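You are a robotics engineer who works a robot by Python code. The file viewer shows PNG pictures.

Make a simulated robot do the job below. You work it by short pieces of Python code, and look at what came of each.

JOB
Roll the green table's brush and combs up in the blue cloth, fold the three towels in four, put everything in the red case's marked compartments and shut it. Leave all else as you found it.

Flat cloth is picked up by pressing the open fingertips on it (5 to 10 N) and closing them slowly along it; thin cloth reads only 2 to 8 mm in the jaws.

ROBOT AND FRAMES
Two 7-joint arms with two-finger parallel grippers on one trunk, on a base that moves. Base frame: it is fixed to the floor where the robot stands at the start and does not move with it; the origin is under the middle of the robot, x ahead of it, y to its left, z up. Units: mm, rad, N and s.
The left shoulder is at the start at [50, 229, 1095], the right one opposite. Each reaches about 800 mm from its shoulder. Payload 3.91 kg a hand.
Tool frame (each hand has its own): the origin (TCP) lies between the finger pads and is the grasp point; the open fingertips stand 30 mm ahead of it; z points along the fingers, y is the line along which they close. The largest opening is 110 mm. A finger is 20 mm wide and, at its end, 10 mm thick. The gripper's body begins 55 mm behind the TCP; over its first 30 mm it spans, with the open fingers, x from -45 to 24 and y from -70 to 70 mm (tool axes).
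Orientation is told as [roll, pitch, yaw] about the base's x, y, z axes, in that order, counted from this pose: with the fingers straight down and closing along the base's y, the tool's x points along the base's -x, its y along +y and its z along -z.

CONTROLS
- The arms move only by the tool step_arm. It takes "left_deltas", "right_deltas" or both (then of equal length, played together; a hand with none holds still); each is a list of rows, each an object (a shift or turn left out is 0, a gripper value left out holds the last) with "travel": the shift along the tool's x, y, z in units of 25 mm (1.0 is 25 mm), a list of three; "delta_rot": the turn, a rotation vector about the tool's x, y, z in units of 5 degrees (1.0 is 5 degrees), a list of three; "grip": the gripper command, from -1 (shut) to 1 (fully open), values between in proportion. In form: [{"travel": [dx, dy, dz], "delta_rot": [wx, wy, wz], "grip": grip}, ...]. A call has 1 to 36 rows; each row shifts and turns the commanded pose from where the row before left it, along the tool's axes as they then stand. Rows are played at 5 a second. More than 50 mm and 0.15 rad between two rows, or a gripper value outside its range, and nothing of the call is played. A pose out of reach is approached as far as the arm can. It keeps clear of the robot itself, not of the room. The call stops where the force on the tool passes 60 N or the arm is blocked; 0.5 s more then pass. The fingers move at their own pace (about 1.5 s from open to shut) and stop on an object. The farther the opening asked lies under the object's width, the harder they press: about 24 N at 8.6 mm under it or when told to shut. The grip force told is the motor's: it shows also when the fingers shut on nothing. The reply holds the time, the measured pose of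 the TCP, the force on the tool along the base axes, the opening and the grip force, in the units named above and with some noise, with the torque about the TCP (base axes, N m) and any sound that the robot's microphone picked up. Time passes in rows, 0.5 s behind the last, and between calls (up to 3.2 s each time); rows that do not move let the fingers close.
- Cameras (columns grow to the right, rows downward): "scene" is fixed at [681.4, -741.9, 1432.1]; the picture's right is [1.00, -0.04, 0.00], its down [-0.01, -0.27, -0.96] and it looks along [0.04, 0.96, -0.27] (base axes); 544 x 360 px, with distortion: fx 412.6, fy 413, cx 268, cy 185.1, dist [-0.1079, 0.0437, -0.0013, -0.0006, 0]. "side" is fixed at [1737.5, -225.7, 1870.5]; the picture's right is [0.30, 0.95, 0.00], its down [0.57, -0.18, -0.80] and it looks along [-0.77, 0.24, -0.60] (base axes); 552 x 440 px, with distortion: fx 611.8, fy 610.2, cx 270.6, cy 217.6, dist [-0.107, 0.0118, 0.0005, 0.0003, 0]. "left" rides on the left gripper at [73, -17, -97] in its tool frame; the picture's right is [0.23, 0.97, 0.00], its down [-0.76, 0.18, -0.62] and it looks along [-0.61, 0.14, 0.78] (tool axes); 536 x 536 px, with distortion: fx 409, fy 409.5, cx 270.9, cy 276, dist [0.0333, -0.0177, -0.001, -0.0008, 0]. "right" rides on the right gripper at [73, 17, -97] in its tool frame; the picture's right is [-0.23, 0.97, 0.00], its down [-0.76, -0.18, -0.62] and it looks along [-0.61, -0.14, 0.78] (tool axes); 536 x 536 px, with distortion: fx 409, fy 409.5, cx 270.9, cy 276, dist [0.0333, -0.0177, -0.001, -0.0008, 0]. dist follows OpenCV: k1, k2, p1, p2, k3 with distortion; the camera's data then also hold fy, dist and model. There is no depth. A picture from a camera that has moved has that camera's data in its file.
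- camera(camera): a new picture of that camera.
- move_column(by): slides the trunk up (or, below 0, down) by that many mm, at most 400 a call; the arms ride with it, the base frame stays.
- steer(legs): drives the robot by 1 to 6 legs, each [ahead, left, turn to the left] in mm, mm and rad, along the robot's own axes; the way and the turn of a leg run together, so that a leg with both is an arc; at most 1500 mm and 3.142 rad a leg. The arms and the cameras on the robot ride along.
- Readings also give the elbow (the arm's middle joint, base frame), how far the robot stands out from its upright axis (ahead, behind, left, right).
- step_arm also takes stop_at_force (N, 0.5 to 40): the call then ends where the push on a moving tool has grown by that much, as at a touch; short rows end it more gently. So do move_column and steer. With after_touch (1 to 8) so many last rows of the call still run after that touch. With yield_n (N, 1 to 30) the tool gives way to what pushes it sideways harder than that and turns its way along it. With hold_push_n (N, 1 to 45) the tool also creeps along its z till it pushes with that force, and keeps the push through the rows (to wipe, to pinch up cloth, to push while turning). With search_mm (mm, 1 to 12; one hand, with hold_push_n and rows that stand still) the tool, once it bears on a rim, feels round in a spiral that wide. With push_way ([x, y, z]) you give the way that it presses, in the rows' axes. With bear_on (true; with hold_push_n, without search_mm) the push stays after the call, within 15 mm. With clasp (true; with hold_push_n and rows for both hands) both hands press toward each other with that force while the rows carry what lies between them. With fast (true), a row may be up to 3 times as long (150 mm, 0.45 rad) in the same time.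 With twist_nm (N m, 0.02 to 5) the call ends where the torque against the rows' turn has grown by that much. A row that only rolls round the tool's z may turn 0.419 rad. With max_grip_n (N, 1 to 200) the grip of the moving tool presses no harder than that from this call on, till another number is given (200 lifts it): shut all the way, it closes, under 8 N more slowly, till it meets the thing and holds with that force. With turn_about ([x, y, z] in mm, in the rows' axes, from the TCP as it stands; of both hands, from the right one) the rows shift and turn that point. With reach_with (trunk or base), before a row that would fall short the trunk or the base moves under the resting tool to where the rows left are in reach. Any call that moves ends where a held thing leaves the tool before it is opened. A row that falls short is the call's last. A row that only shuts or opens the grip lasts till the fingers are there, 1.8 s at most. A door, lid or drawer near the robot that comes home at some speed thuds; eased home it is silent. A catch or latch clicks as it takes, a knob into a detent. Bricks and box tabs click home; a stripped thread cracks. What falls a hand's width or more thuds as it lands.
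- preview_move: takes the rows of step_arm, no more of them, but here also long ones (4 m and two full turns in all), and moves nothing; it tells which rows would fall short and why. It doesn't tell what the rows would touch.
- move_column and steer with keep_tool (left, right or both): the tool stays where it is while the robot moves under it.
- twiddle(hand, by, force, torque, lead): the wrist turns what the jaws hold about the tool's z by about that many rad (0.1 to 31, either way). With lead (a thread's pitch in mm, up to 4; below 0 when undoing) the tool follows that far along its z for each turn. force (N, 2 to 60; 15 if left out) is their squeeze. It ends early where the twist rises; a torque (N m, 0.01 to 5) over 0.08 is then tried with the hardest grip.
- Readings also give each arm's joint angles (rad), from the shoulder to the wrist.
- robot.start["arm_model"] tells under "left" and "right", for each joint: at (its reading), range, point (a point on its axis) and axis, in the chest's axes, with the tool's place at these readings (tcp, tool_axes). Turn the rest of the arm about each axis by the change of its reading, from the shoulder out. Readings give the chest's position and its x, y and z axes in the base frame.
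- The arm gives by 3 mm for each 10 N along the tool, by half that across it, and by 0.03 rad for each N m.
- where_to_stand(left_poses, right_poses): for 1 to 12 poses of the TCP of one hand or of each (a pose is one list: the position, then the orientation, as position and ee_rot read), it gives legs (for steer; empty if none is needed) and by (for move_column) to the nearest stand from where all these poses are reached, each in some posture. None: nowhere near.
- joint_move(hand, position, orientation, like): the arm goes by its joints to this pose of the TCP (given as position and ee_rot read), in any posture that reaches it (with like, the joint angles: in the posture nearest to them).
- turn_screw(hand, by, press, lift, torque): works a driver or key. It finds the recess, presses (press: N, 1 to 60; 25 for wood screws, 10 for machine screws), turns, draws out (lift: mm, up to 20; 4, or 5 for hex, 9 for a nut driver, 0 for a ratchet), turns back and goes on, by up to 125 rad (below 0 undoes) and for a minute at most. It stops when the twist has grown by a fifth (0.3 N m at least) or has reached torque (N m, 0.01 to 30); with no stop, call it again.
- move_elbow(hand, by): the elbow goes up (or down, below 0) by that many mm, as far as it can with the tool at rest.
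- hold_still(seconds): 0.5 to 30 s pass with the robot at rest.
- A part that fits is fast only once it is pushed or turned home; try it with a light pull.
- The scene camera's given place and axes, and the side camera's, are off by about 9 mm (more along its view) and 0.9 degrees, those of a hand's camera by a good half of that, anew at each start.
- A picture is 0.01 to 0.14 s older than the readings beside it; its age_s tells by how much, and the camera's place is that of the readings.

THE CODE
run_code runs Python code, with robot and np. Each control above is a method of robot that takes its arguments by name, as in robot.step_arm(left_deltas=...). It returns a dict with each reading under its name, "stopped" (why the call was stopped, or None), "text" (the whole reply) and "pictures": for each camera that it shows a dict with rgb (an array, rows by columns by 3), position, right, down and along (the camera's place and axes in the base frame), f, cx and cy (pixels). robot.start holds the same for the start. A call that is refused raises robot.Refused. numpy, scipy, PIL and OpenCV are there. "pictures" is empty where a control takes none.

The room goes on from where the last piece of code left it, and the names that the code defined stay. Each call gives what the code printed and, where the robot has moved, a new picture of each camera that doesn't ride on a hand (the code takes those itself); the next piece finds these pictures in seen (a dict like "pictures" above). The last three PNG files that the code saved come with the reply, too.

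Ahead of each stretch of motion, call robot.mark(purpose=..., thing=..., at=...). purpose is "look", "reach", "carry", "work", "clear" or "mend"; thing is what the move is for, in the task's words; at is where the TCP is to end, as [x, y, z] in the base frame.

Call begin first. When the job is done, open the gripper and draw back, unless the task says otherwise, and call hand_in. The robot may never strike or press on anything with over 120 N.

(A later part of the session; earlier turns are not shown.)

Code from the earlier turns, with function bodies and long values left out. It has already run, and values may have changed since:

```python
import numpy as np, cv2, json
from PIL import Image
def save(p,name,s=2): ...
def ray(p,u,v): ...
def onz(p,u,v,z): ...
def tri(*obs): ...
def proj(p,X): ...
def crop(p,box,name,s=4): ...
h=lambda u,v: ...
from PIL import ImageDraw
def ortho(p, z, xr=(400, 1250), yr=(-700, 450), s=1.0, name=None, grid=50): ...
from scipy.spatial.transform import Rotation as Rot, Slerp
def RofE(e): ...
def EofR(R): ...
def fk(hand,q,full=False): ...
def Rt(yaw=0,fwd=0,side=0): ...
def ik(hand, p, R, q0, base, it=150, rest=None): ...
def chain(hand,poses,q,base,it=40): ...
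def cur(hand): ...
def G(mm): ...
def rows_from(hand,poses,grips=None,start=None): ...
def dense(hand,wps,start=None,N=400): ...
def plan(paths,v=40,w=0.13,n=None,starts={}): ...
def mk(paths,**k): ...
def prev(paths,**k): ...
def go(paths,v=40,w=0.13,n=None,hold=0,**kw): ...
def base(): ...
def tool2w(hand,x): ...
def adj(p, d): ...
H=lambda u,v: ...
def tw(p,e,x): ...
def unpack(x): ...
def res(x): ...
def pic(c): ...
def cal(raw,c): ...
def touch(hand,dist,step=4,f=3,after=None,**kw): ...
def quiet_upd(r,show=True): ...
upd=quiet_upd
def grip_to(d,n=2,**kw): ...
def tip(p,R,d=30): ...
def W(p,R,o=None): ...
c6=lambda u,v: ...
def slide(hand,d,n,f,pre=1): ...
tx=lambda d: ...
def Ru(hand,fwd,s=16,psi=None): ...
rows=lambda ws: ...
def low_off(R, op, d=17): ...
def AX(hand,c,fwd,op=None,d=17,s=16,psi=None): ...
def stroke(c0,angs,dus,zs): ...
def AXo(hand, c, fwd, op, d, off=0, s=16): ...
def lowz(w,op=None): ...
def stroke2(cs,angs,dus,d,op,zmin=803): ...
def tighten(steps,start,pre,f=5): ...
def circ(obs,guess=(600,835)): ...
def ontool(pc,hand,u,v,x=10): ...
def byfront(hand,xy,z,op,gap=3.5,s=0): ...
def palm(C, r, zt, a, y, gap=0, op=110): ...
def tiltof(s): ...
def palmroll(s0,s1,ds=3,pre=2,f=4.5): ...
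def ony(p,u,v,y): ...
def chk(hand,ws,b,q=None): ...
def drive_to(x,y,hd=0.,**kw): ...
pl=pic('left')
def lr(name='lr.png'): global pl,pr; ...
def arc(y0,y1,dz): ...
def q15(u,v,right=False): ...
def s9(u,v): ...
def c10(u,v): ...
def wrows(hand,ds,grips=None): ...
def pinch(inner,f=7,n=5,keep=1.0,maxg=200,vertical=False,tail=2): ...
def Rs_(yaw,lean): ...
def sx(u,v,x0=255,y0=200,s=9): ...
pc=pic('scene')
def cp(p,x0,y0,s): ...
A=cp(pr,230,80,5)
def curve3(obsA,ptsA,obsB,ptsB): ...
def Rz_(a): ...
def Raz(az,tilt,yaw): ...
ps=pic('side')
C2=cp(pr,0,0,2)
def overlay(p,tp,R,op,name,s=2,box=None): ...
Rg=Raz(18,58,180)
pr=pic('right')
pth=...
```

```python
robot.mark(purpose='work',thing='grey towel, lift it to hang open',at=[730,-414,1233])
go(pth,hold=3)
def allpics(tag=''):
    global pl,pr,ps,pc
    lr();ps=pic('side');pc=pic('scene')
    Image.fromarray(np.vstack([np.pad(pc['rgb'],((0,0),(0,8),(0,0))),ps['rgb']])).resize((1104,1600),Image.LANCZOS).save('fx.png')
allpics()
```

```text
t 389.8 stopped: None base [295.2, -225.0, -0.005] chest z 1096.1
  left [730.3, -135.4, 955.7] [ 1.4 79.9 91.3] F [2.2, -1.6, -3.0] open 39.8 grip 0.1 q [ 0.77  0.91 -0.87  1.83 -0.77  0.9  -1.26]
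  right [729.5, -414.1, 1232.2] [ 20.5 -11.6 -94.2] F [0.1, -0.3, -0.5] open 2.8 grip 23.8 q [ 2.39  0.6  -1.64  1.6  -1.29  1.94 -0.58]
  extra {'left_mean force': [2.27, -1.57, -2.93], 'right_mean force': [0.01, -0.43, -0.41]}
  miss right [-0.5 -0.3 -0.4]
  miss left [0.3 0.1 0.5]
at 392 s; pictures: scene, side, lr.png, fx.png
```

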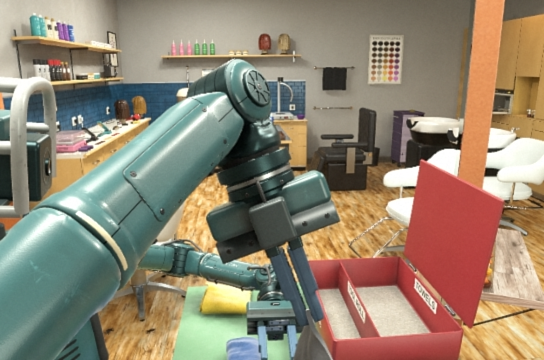

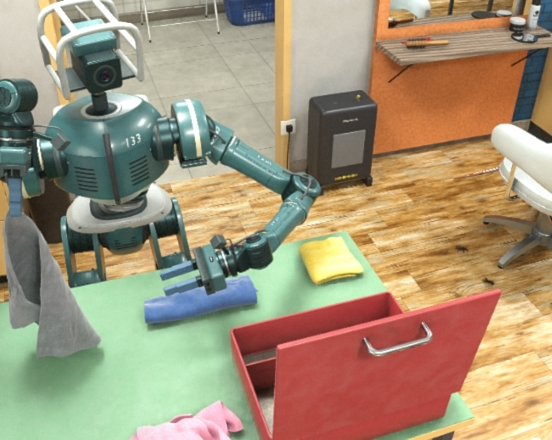

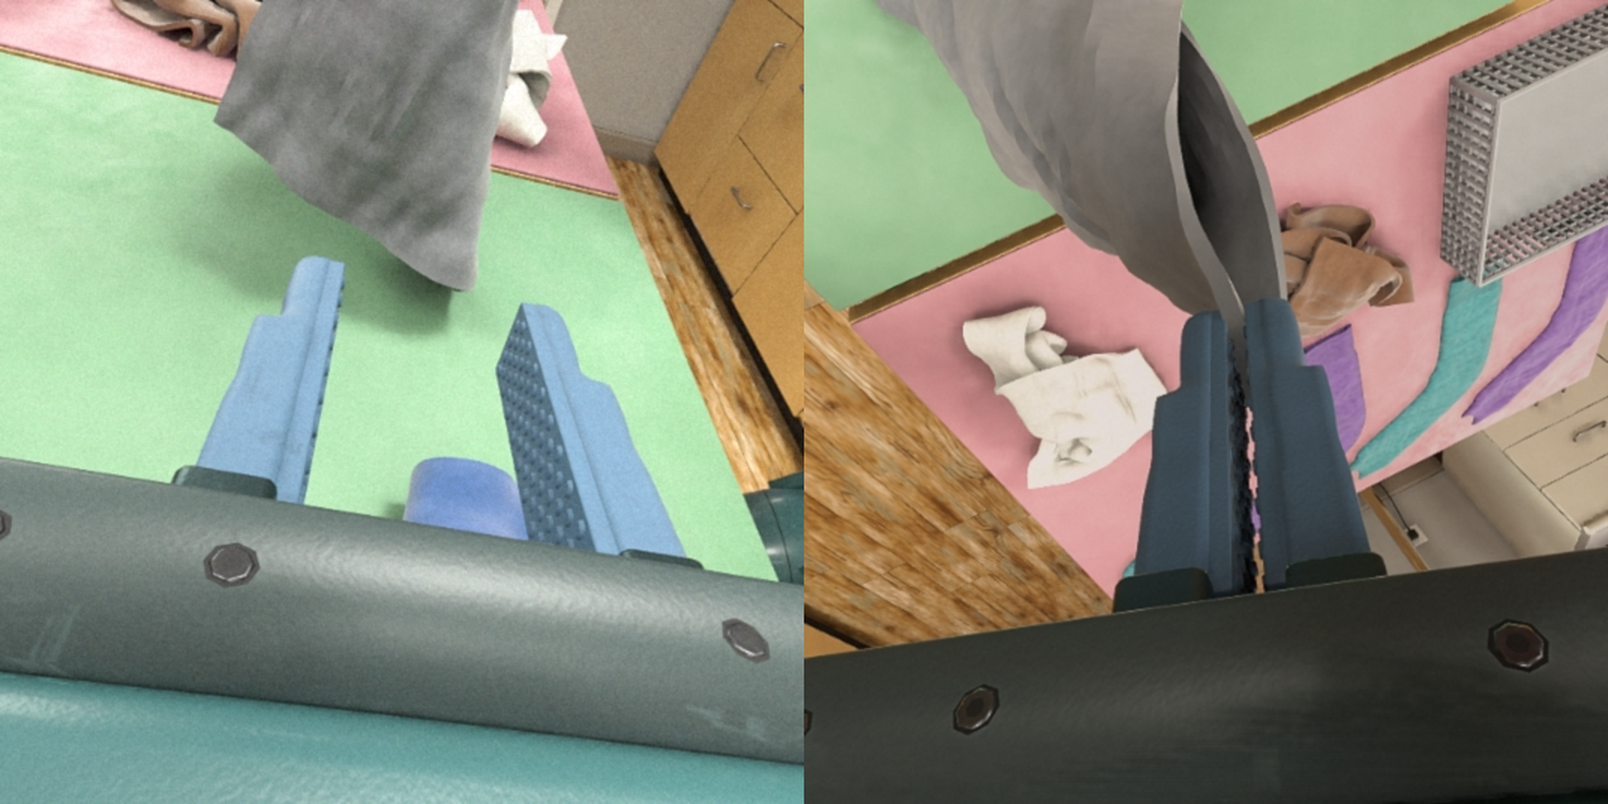

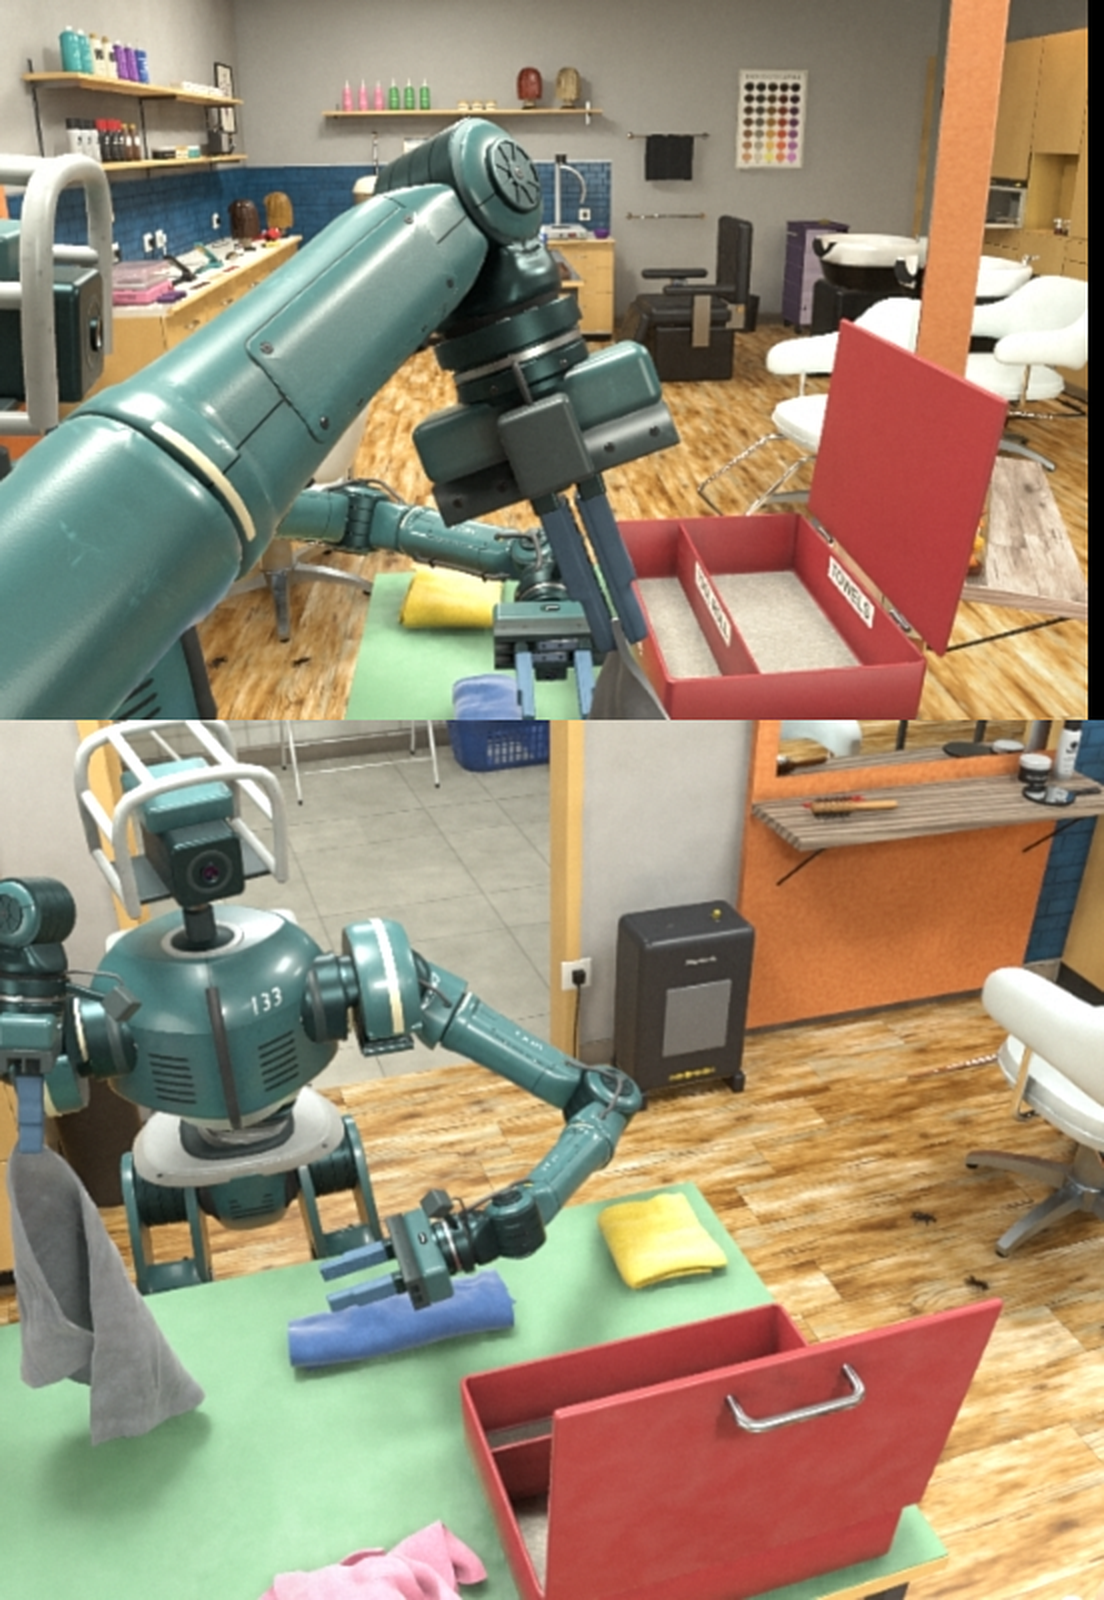

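```python
pl=pic('left');ps=pic('side');pr=pic('right')
crop(pl,(110,0,380,220),'a.png',5);crop(ps,(0,190,130,380),'s.png',7);crop(pr,(0,0,360,240),'b.png',3)
```

```text
at 394 s; pictures: a.png, s.png, b.png
```

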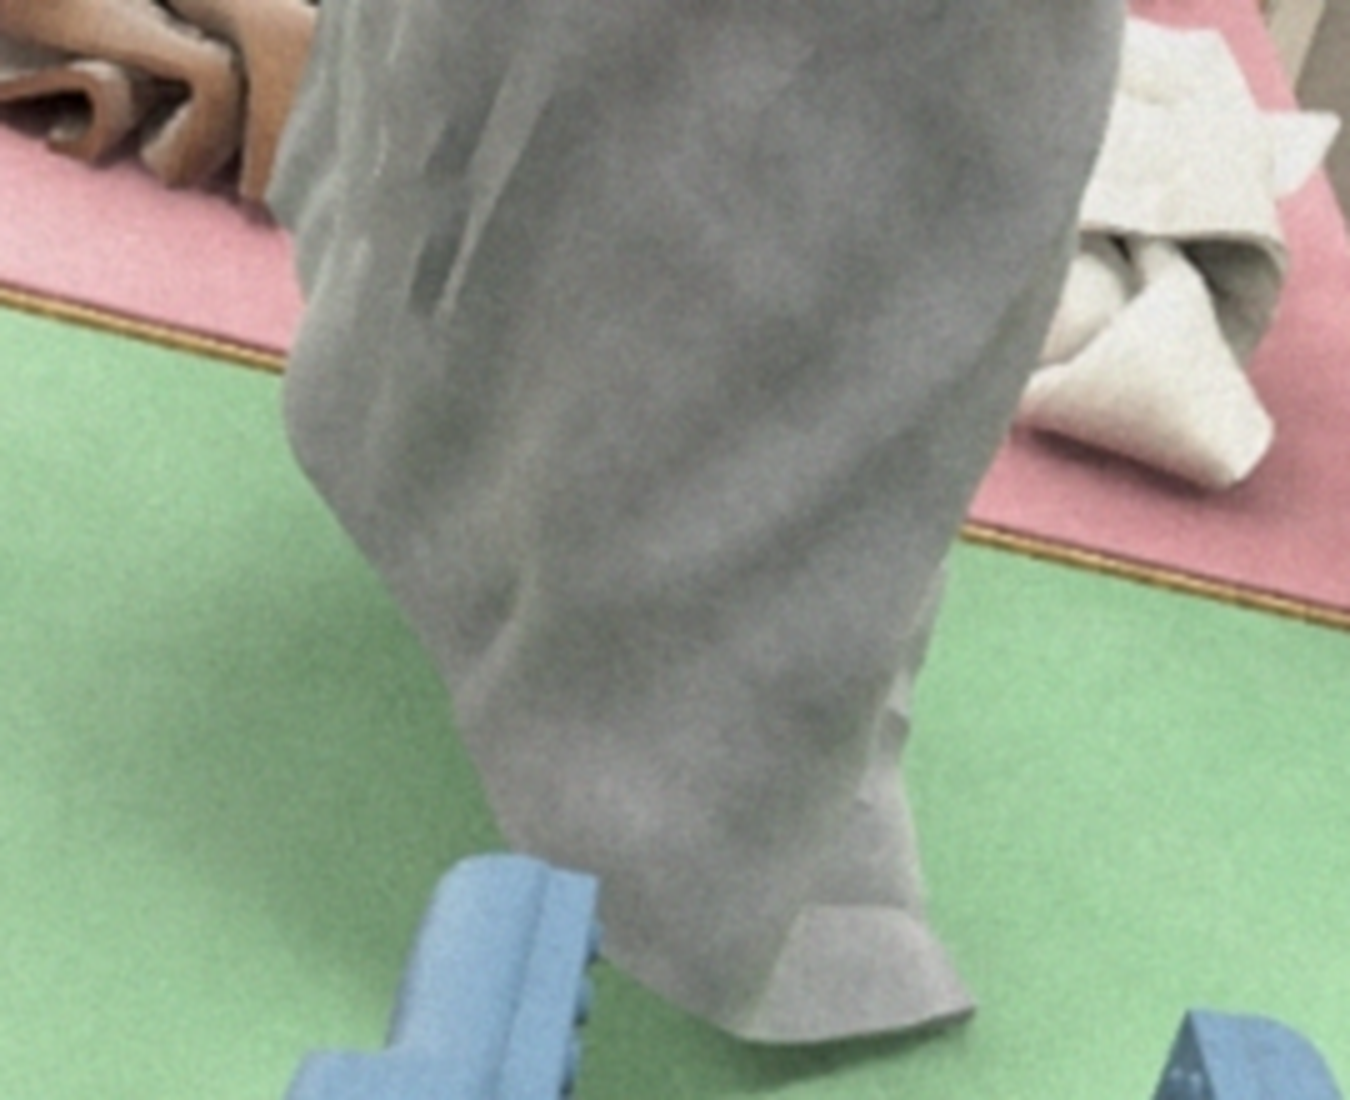

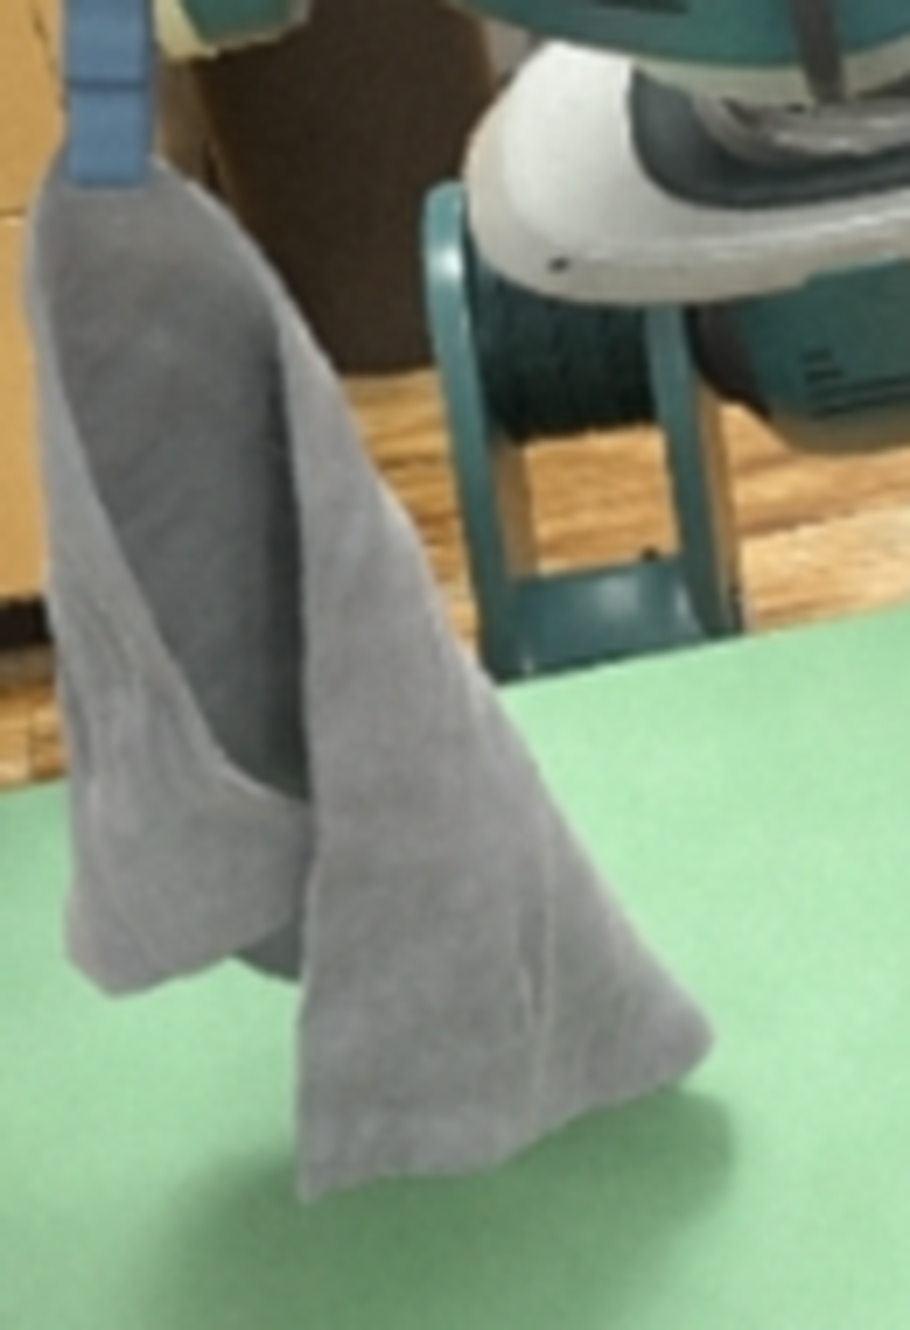

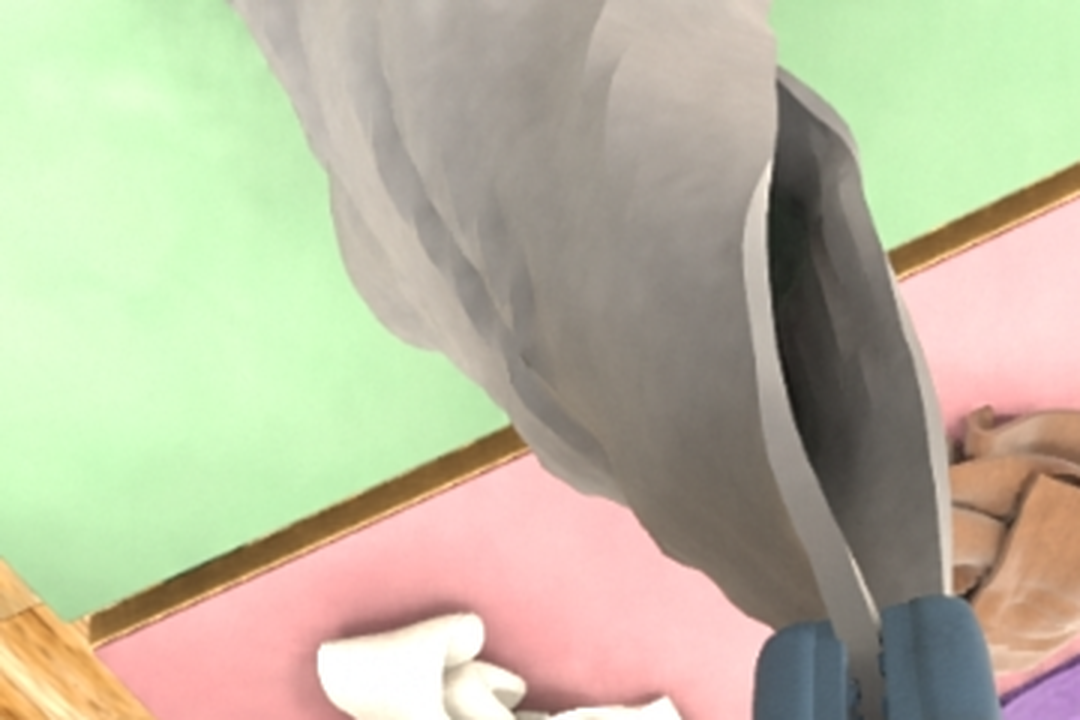

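```python
upd(robot.hold_still(seconds=4),False)
pl0=pic('left');ps=pic('side');pl=pic('left');pr=pic('right')
print(np.abs(pl0['rgb'].astype(float)-pl['rgb']).mean())
Image.fromarray(np.hstack([pl0['rgb'][:260,90:400],pl['rgb'][:260,90:400]])).resize((1860,780),Image.LANCZOS).save('a.png');crop(ps,(0,190,130,380),'s.png',7)
```

```text
4.5174512233608075
at 398 s; pictures: scene, side, a.png, s.png
```

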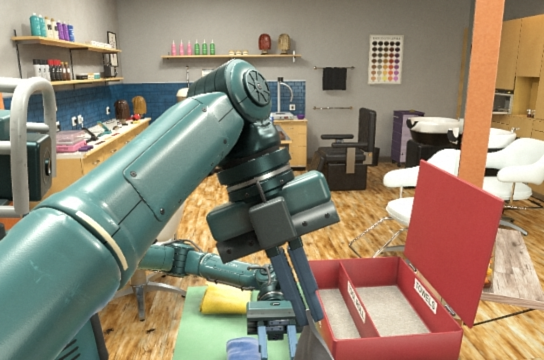

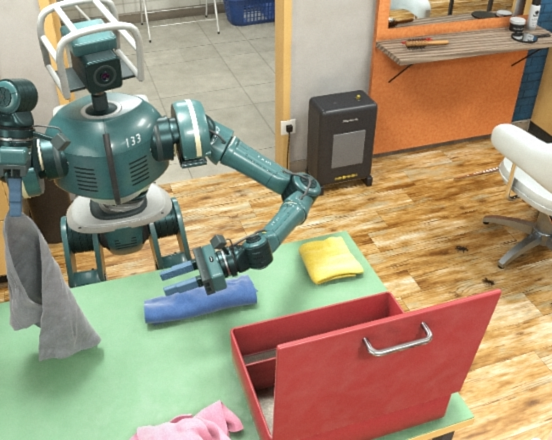

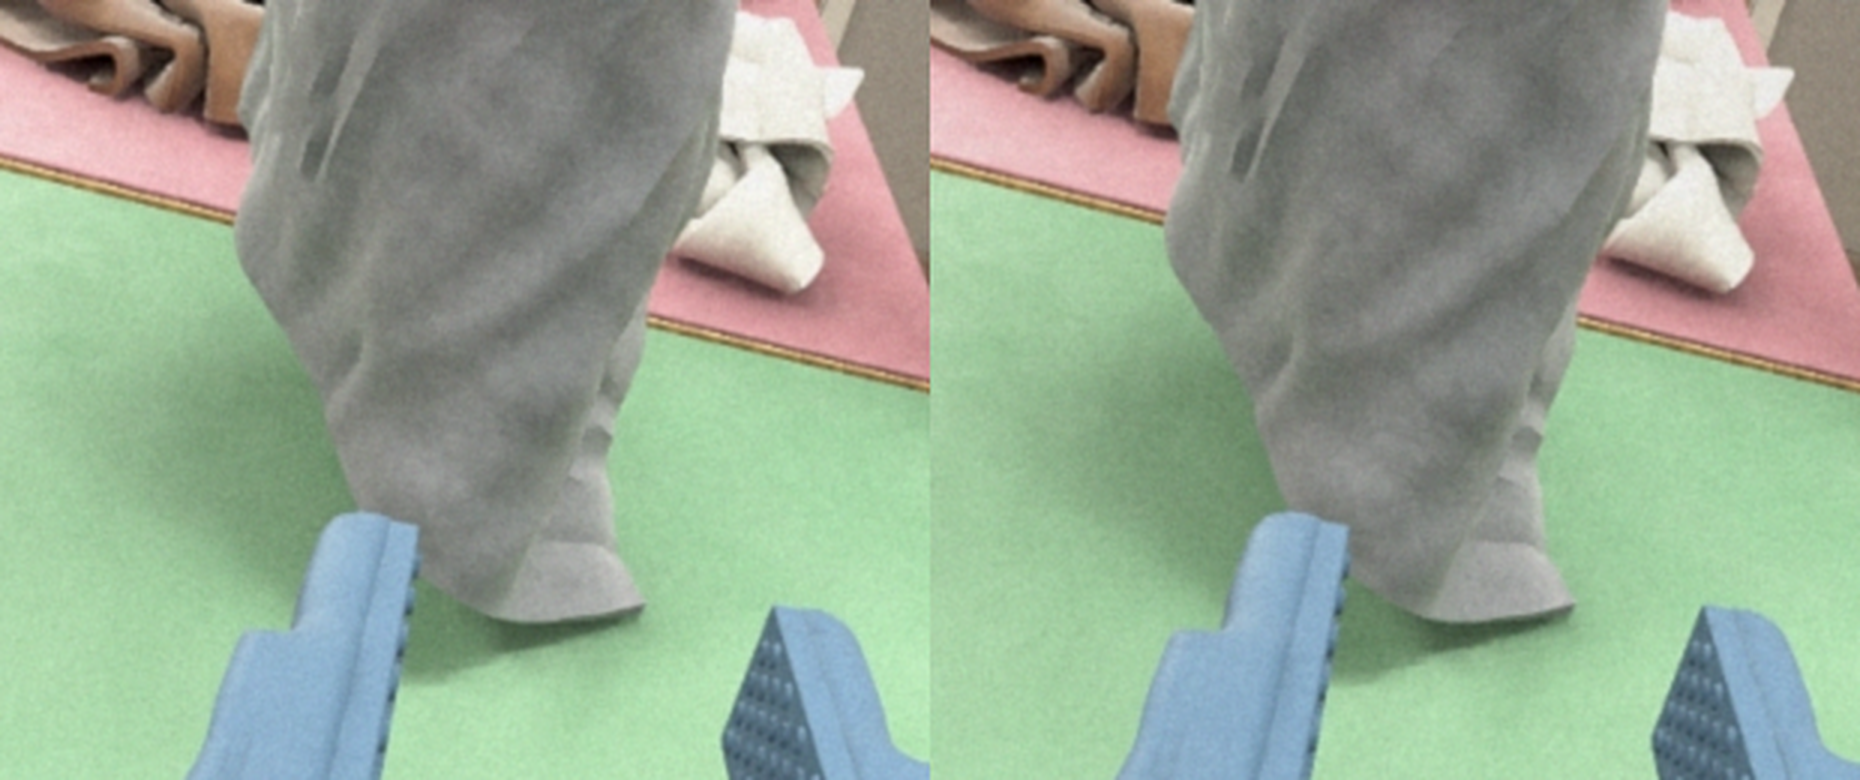

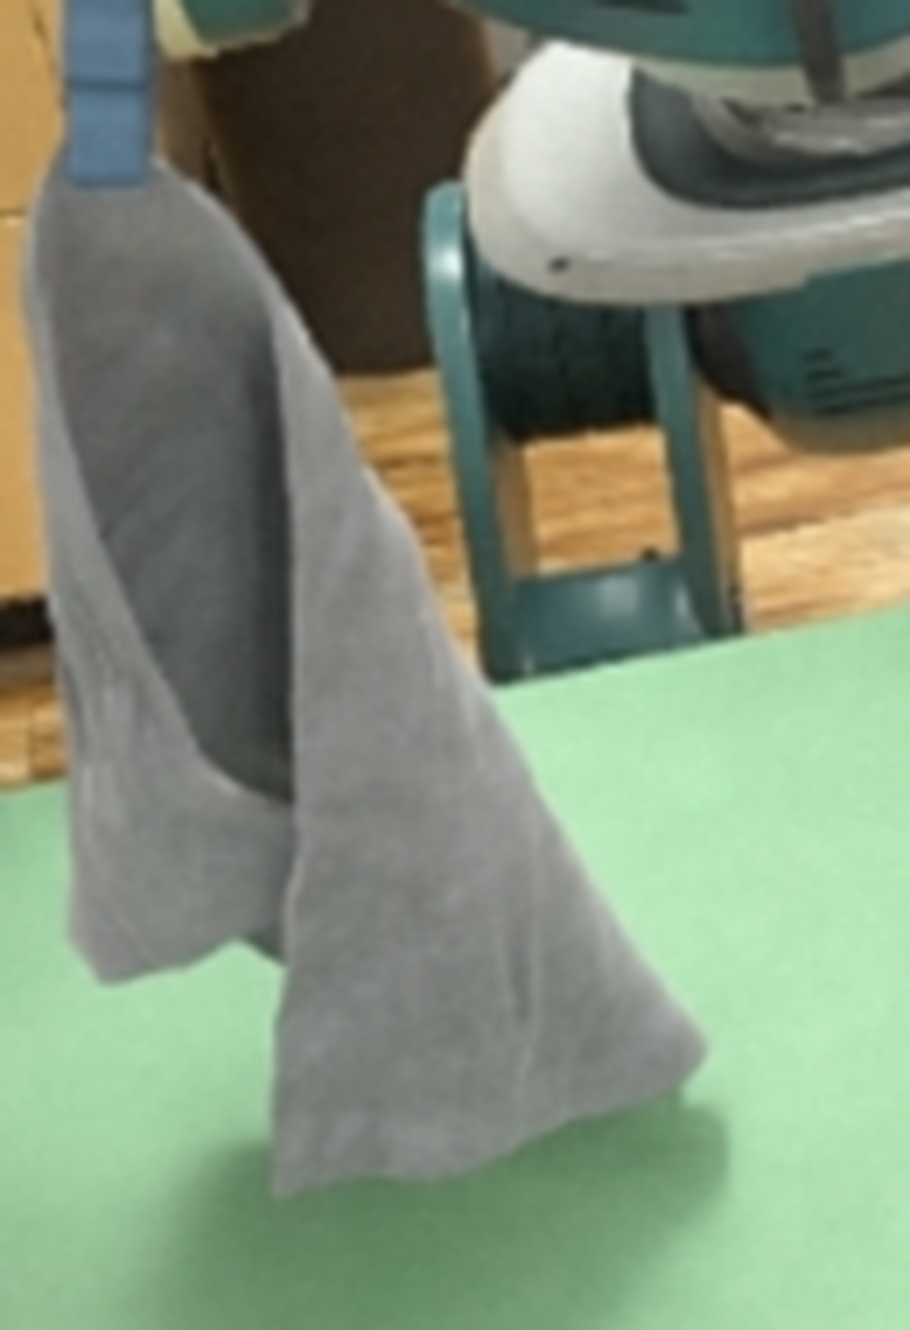

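```python
S7=cp(ps,0,190,7);L3=cp(pl,90,0,3)
gp=cur('right')[0]+cur('right')[1][:,2]*10
for z in range(880,1010,10):
    X=onz(*S7(277,1193),z);print(z,X.round(),round(np.linalg.norm(X-gp)),((proj(pl,X)[0]-[90,0])*3).round(),proj(pr,X).round())
print('bottom',onz(*L3(642,605),803).round(),onz(*L3(642,605),820).round())
for z in (803,820,840): 
    X=onz(*L3(642,605),z);print(z,X.round(),round(np.linalg.norm(X-gp)),((proj(ps,X)[0]-[0,190])*7).round())
print(tri(S7(705,1050),L3(480,612)))
```

```text
880 [ 809. -452.  880.] 353 [289. 148.] [[221.  13.]]
890 [ 819. -450.  890.] 345 [258. 106.] [[233.   9.]]
900 [ 828. -448.  900.] 338 [225.  62.] [[245.   5.]]
910 [ 838. -445.  910.] 331 [190.  15.] [[258.   0.]]
920 [ 847. -443.  920.] 325 [153. -34.] [[272.  -4.]]
930 [ 856. -441.  930.] 319 [114. -87.] [[286.  -9.]]
940 [ 866. -439.  940.] 313 [  72. -144.] [[301. -14.]]
950 [ 875. -436.  950.] 308 [  27. -203.] [[316. -19.]]
960 [ 884. -434.  960.] 304 [ -20. -267.] [[332. -25.]]
970 [ 894. -432.  970.] 300 [ -71. -335.] [[349. -30.]]
980 [ 903. -429.  980.] 297 [-125. -406.] [[367. -36.]]
990 [ 913. -427.  990.] 294 [-182. -481.] [[385. -43.]]
1000 [ 922. -425. 1000.] 292 [-242. -560.] [[405. -49.]]
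bottom [ 676. -373.  803.] [ 682. -350.  820.]
803 [ 676. -373.  803.] 426 [563. 992.]
820 [ 682. -350.  820.] 411 [623. 955.]
840 [ 688. -323.  840.] 397 [695. 909.]
(array([ 730.4, -328.6,  820.8]), [0.9, 0.9])
at 398 s; pictures: none, as the robot has not moved
```

```python
pR,RR=cur('right');tR=pR+RR[:,2]*30
def Rh(az,dip): 
    "left/right hand pointing at azimuth az, dip deg below horizontal, camera up"
    return Raz(az,90-dip,180)
print(np.allclose(Rh(-90,10),Ru('left',0,80)))
pth={'right':[W(tR+[-10,0,28],Rz_(12)@RR),W(tR+[-45,0,42],Rz_(62)@RR),W(tR+[-75,0,30],Rz_(110)@RR),W(tR+[-80,0,8],Rz_(120)@RR)],
     'left':[W((730,-168,950),Rh(-93,11),40),W((728,-180,948),Rh(-103,12),40),W((725,-195,942),Rh(-114,13),40),W((723,-200,940),Rh(-118,14),40)]}
prev(pth,v=20,w=0.09)
q=chk('right',pth['right'],base());q=chk('left',pth['left'],base())
```

```text
True
25 rows: every row is in reach
  right [ 719. -416. 1260.] [ 2.54  0.61 -1.75  1.57 -1.18  1.84 -0.84] 0.0 0.0
  right [ 684. -426. 1274.] [ 2.45  0.81 -1.53  1.64 -1.04  1.8  -1.63] 0.0 0.0
  right [ 662. -432. 1262.] [ 2.28  0.87 -1.37  1.58 -0.83  1.87 -2.41] 0.0 0.0
  right [ 659. -432. 1240.] [ 2.18  0.89 -1.31  1.63 -0.82  1.88 -2.55] 0.0 0.0
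  left [ 732. -139.  956.] [ 0.88  0.93 -1.01  1.8  -0.69  0.91 -1.33] 0.0 0.0
  left [ 735. -151.  954.] [ 0.98  0.82 -1.07  1.66 -0.66  1.1  -1.38] 0.0 0.0
  left [ 737. -168.  949.] [ 1.1   0.7  -1.18  1.48 -0.61  1.29 -1.47] 0.0 0.0
  left [ 737. -174.  947.] [ 1.15  0.65 -1.24  1.43 -0.59  1.35 -1.5 ] 0.0 0.0
at 398 s; pictures: scene, side
```

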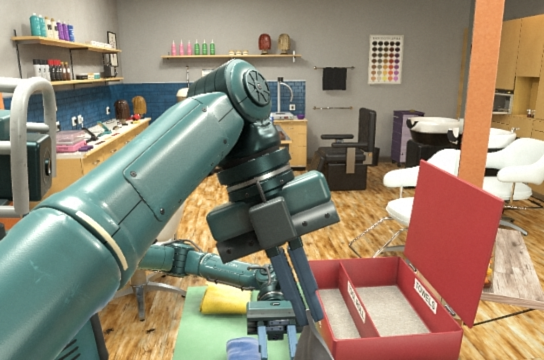

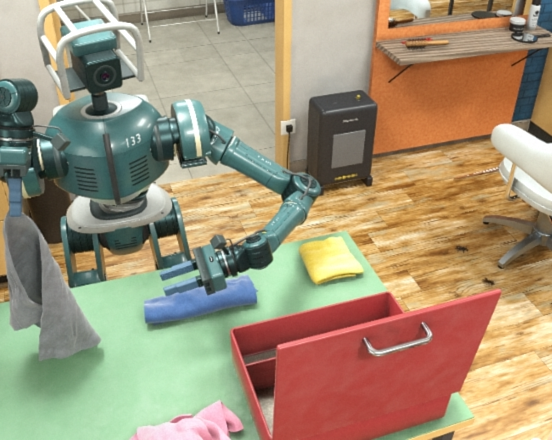

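```python
robot.mark(purpose='reach',thing='grey towel, second corner',at=[665,-310,900])
go(pth,v=20,w=0.09,hold=6)
allpics()
crop(ps,(0,170,190,380),'s.png',6)
```

```text
t 404.7 stopped: None base [295.2, -225.0, -0.005] chest z 1096.3
  left [736.2, -174.4, 946.8] [-1.2 76.3 60.9] F [1.8, -2.8, -2.4] open 39.8 grip 0.0 q [ 1.    0.59 -1.    1.42 -0.76  1.43 -1.4 ]
  right [659.7, -432.9, 1240.9] [ 20.5 -11.3  25.7] F [-0.3, -0.3, -0.8] open 2.8 grip 23.8 q [ 2.17  0.89 -1.29  1.62 -0.83  1.89 -2.54]
  extra {'left_mean force': [1.75, -2.69, -2.56], 'right_mean force': [-0.17, -0.49, -0.78]}
  miss right [ 0.4 -0.6  0.9]
  miss left [-0.5 -0.1 -0.5]
at 406 s; pictures: scene, side, lr.png, fx.png, s.png
```

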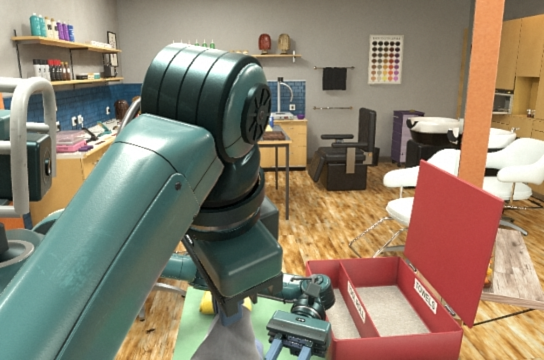

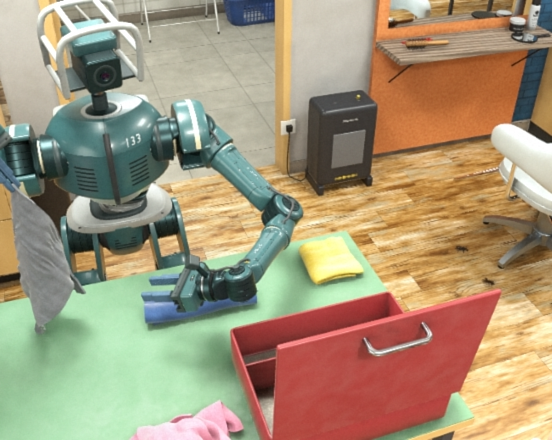

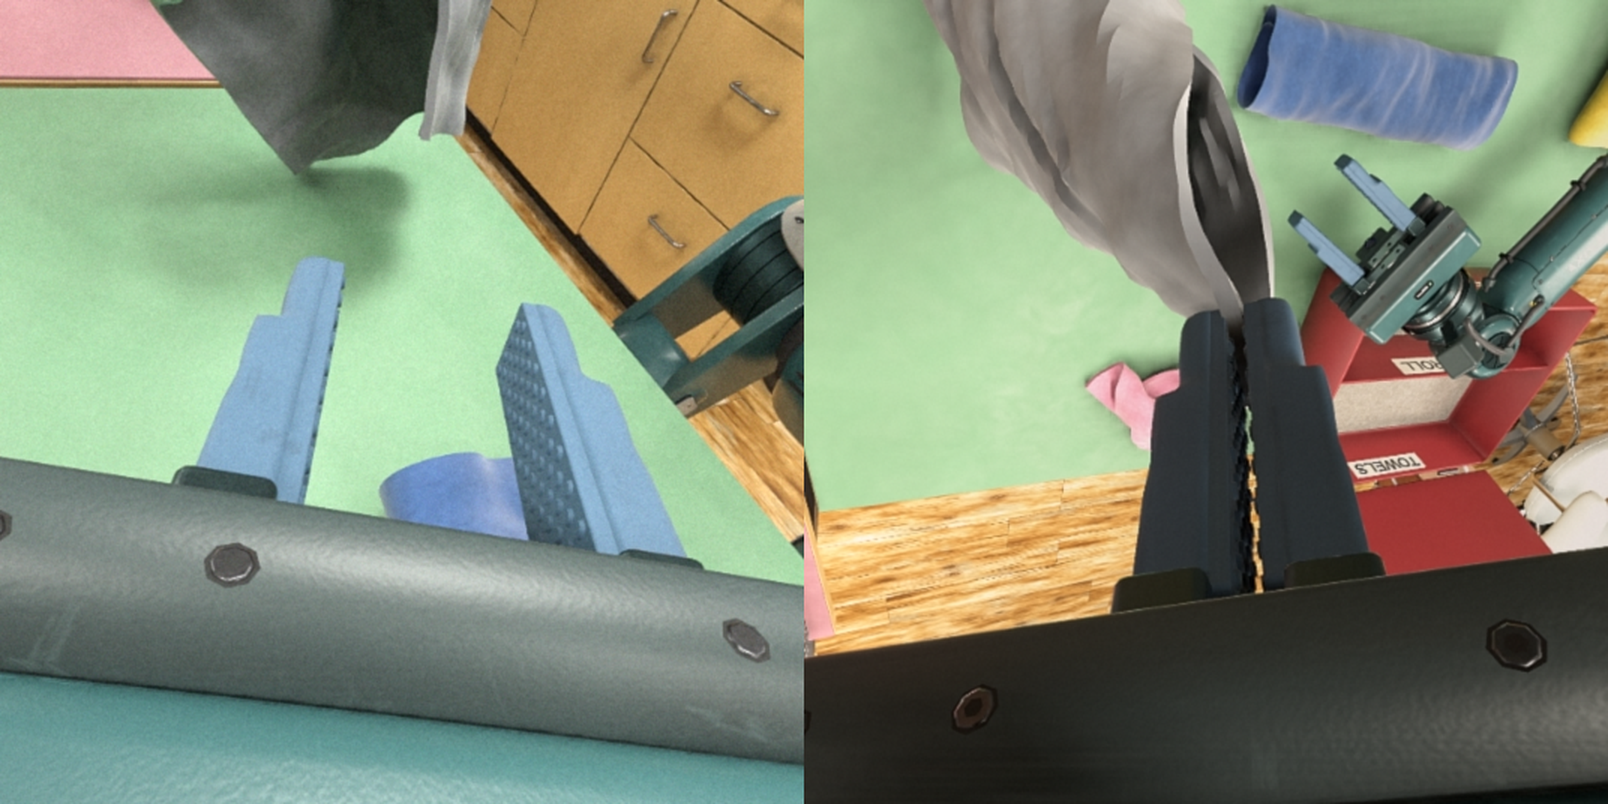

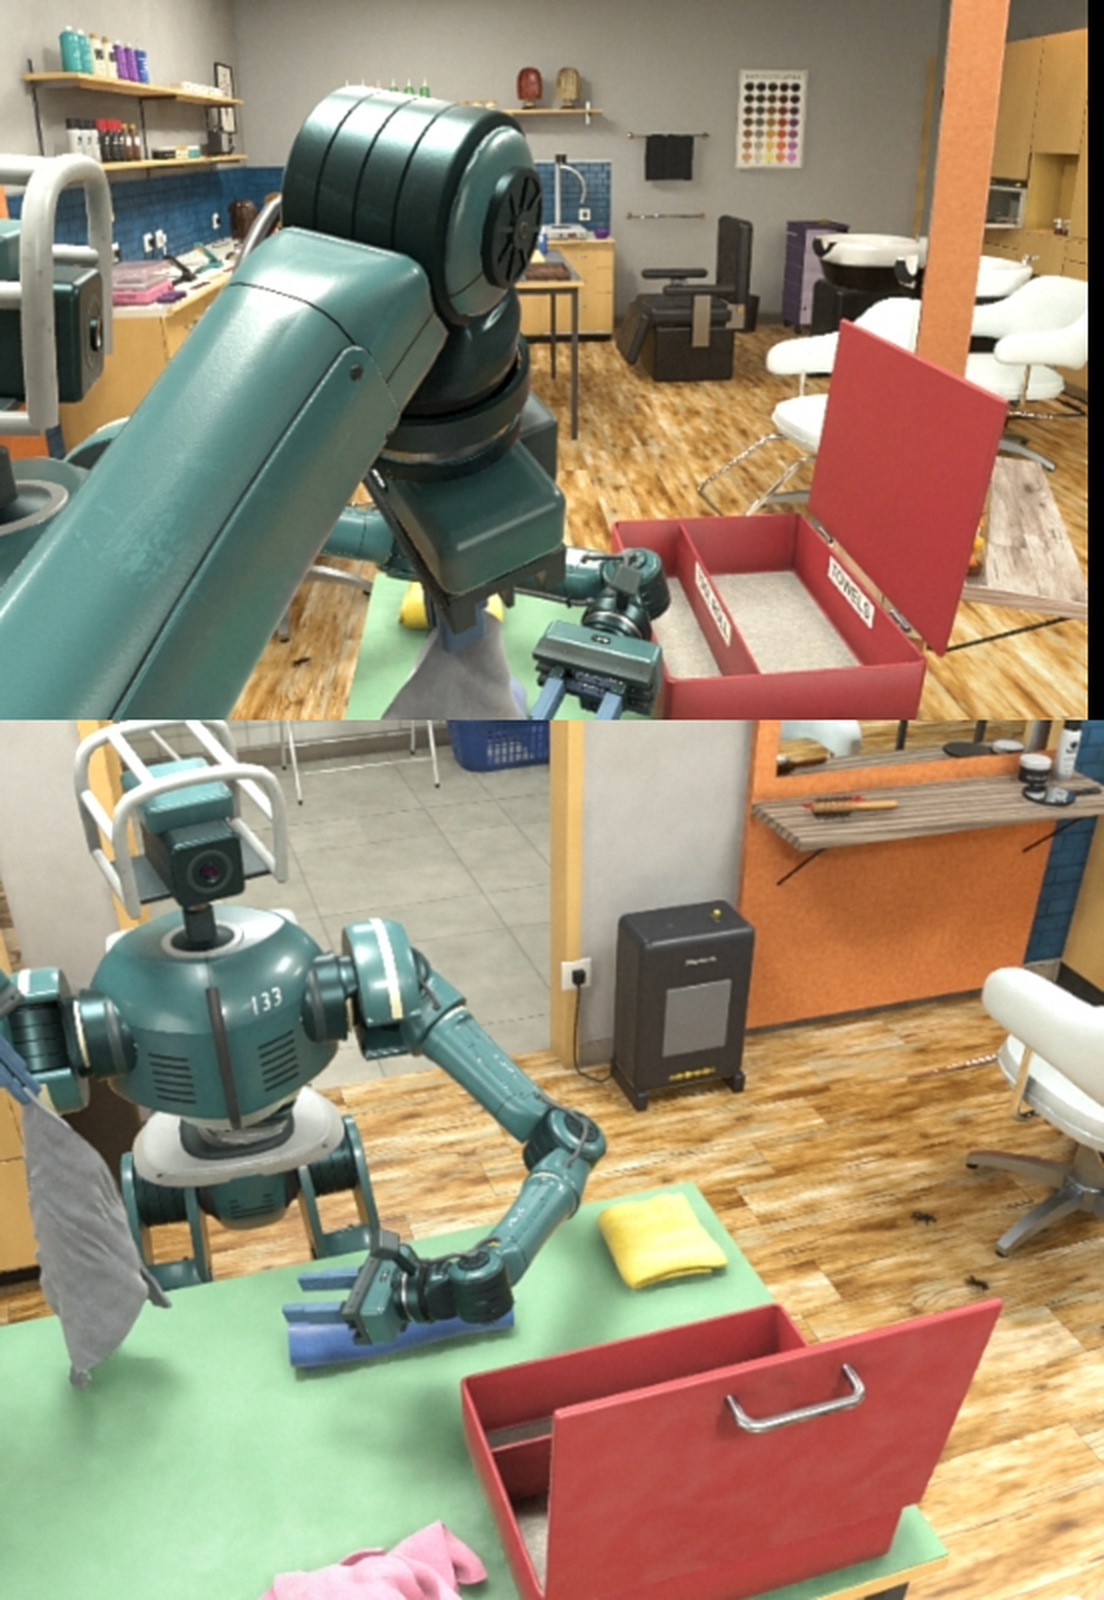

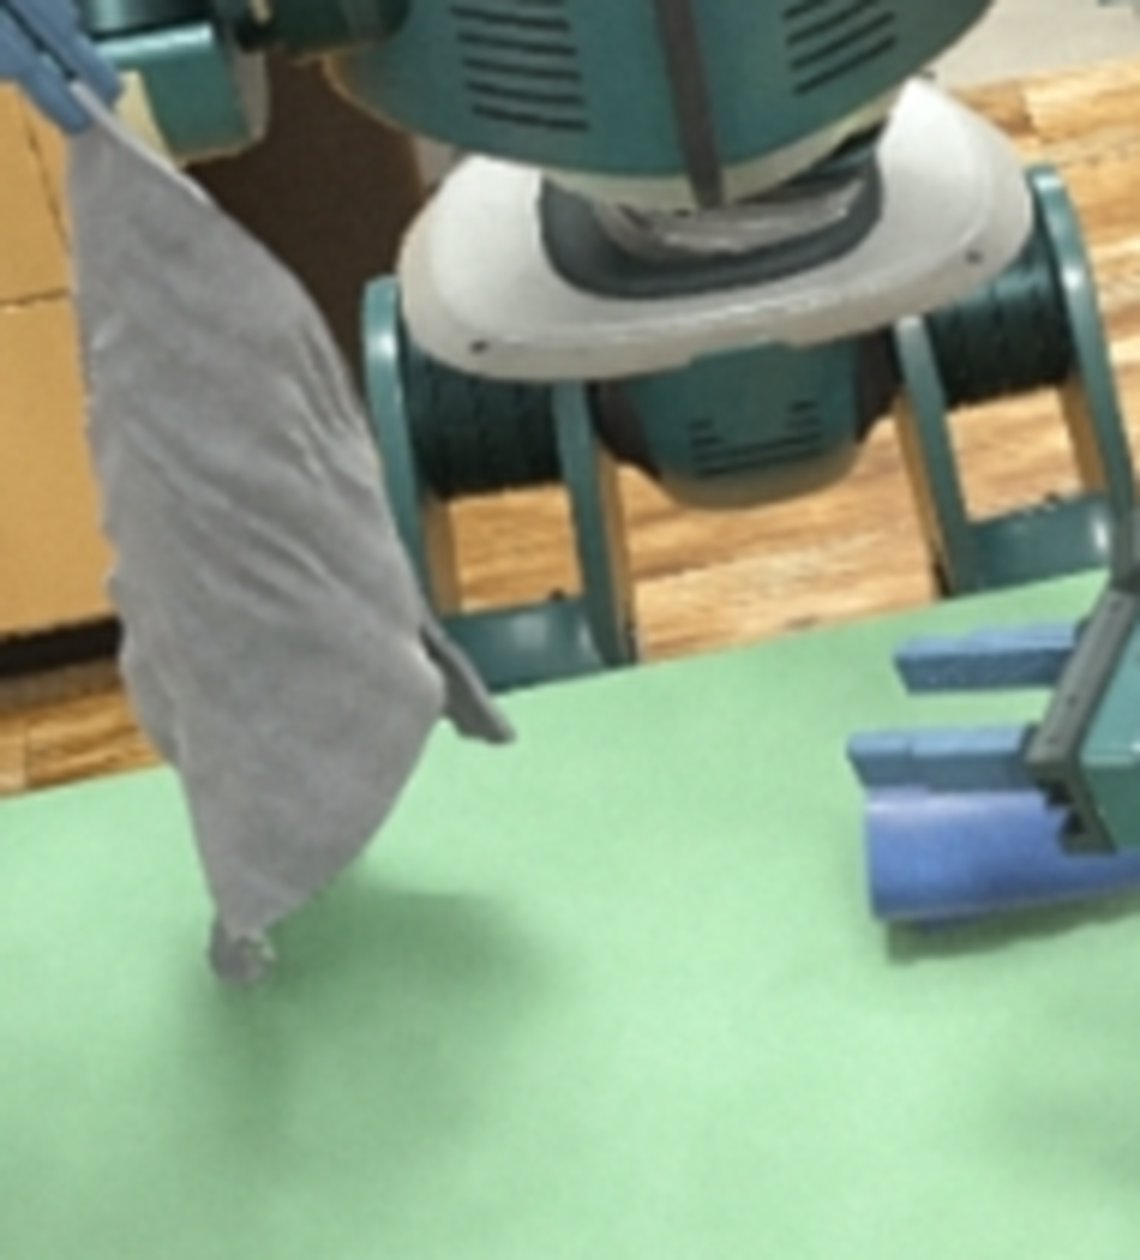

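```python
S6=cp(ps,0,170,6);L15=cp(pl,0,0,1.5)
print(tri(S6(512,738),L15(425,138)),'bottom',tri(S6(240,985),L15(297,174)))
pl=pic('left');ps=pic('side')
crop(pl,(160,0,360,130),'a.png',6);crop(ps,(40,240,120,320),'s.png',12)
```

```text
(array([ 643.9, -343.3,  895.4]), [2.1, 2.1]) bottom (array([ 652.5, -468.4,  798.9]), [1.1, 1.1])
at 406 s; pictures: a.png, s.png
```

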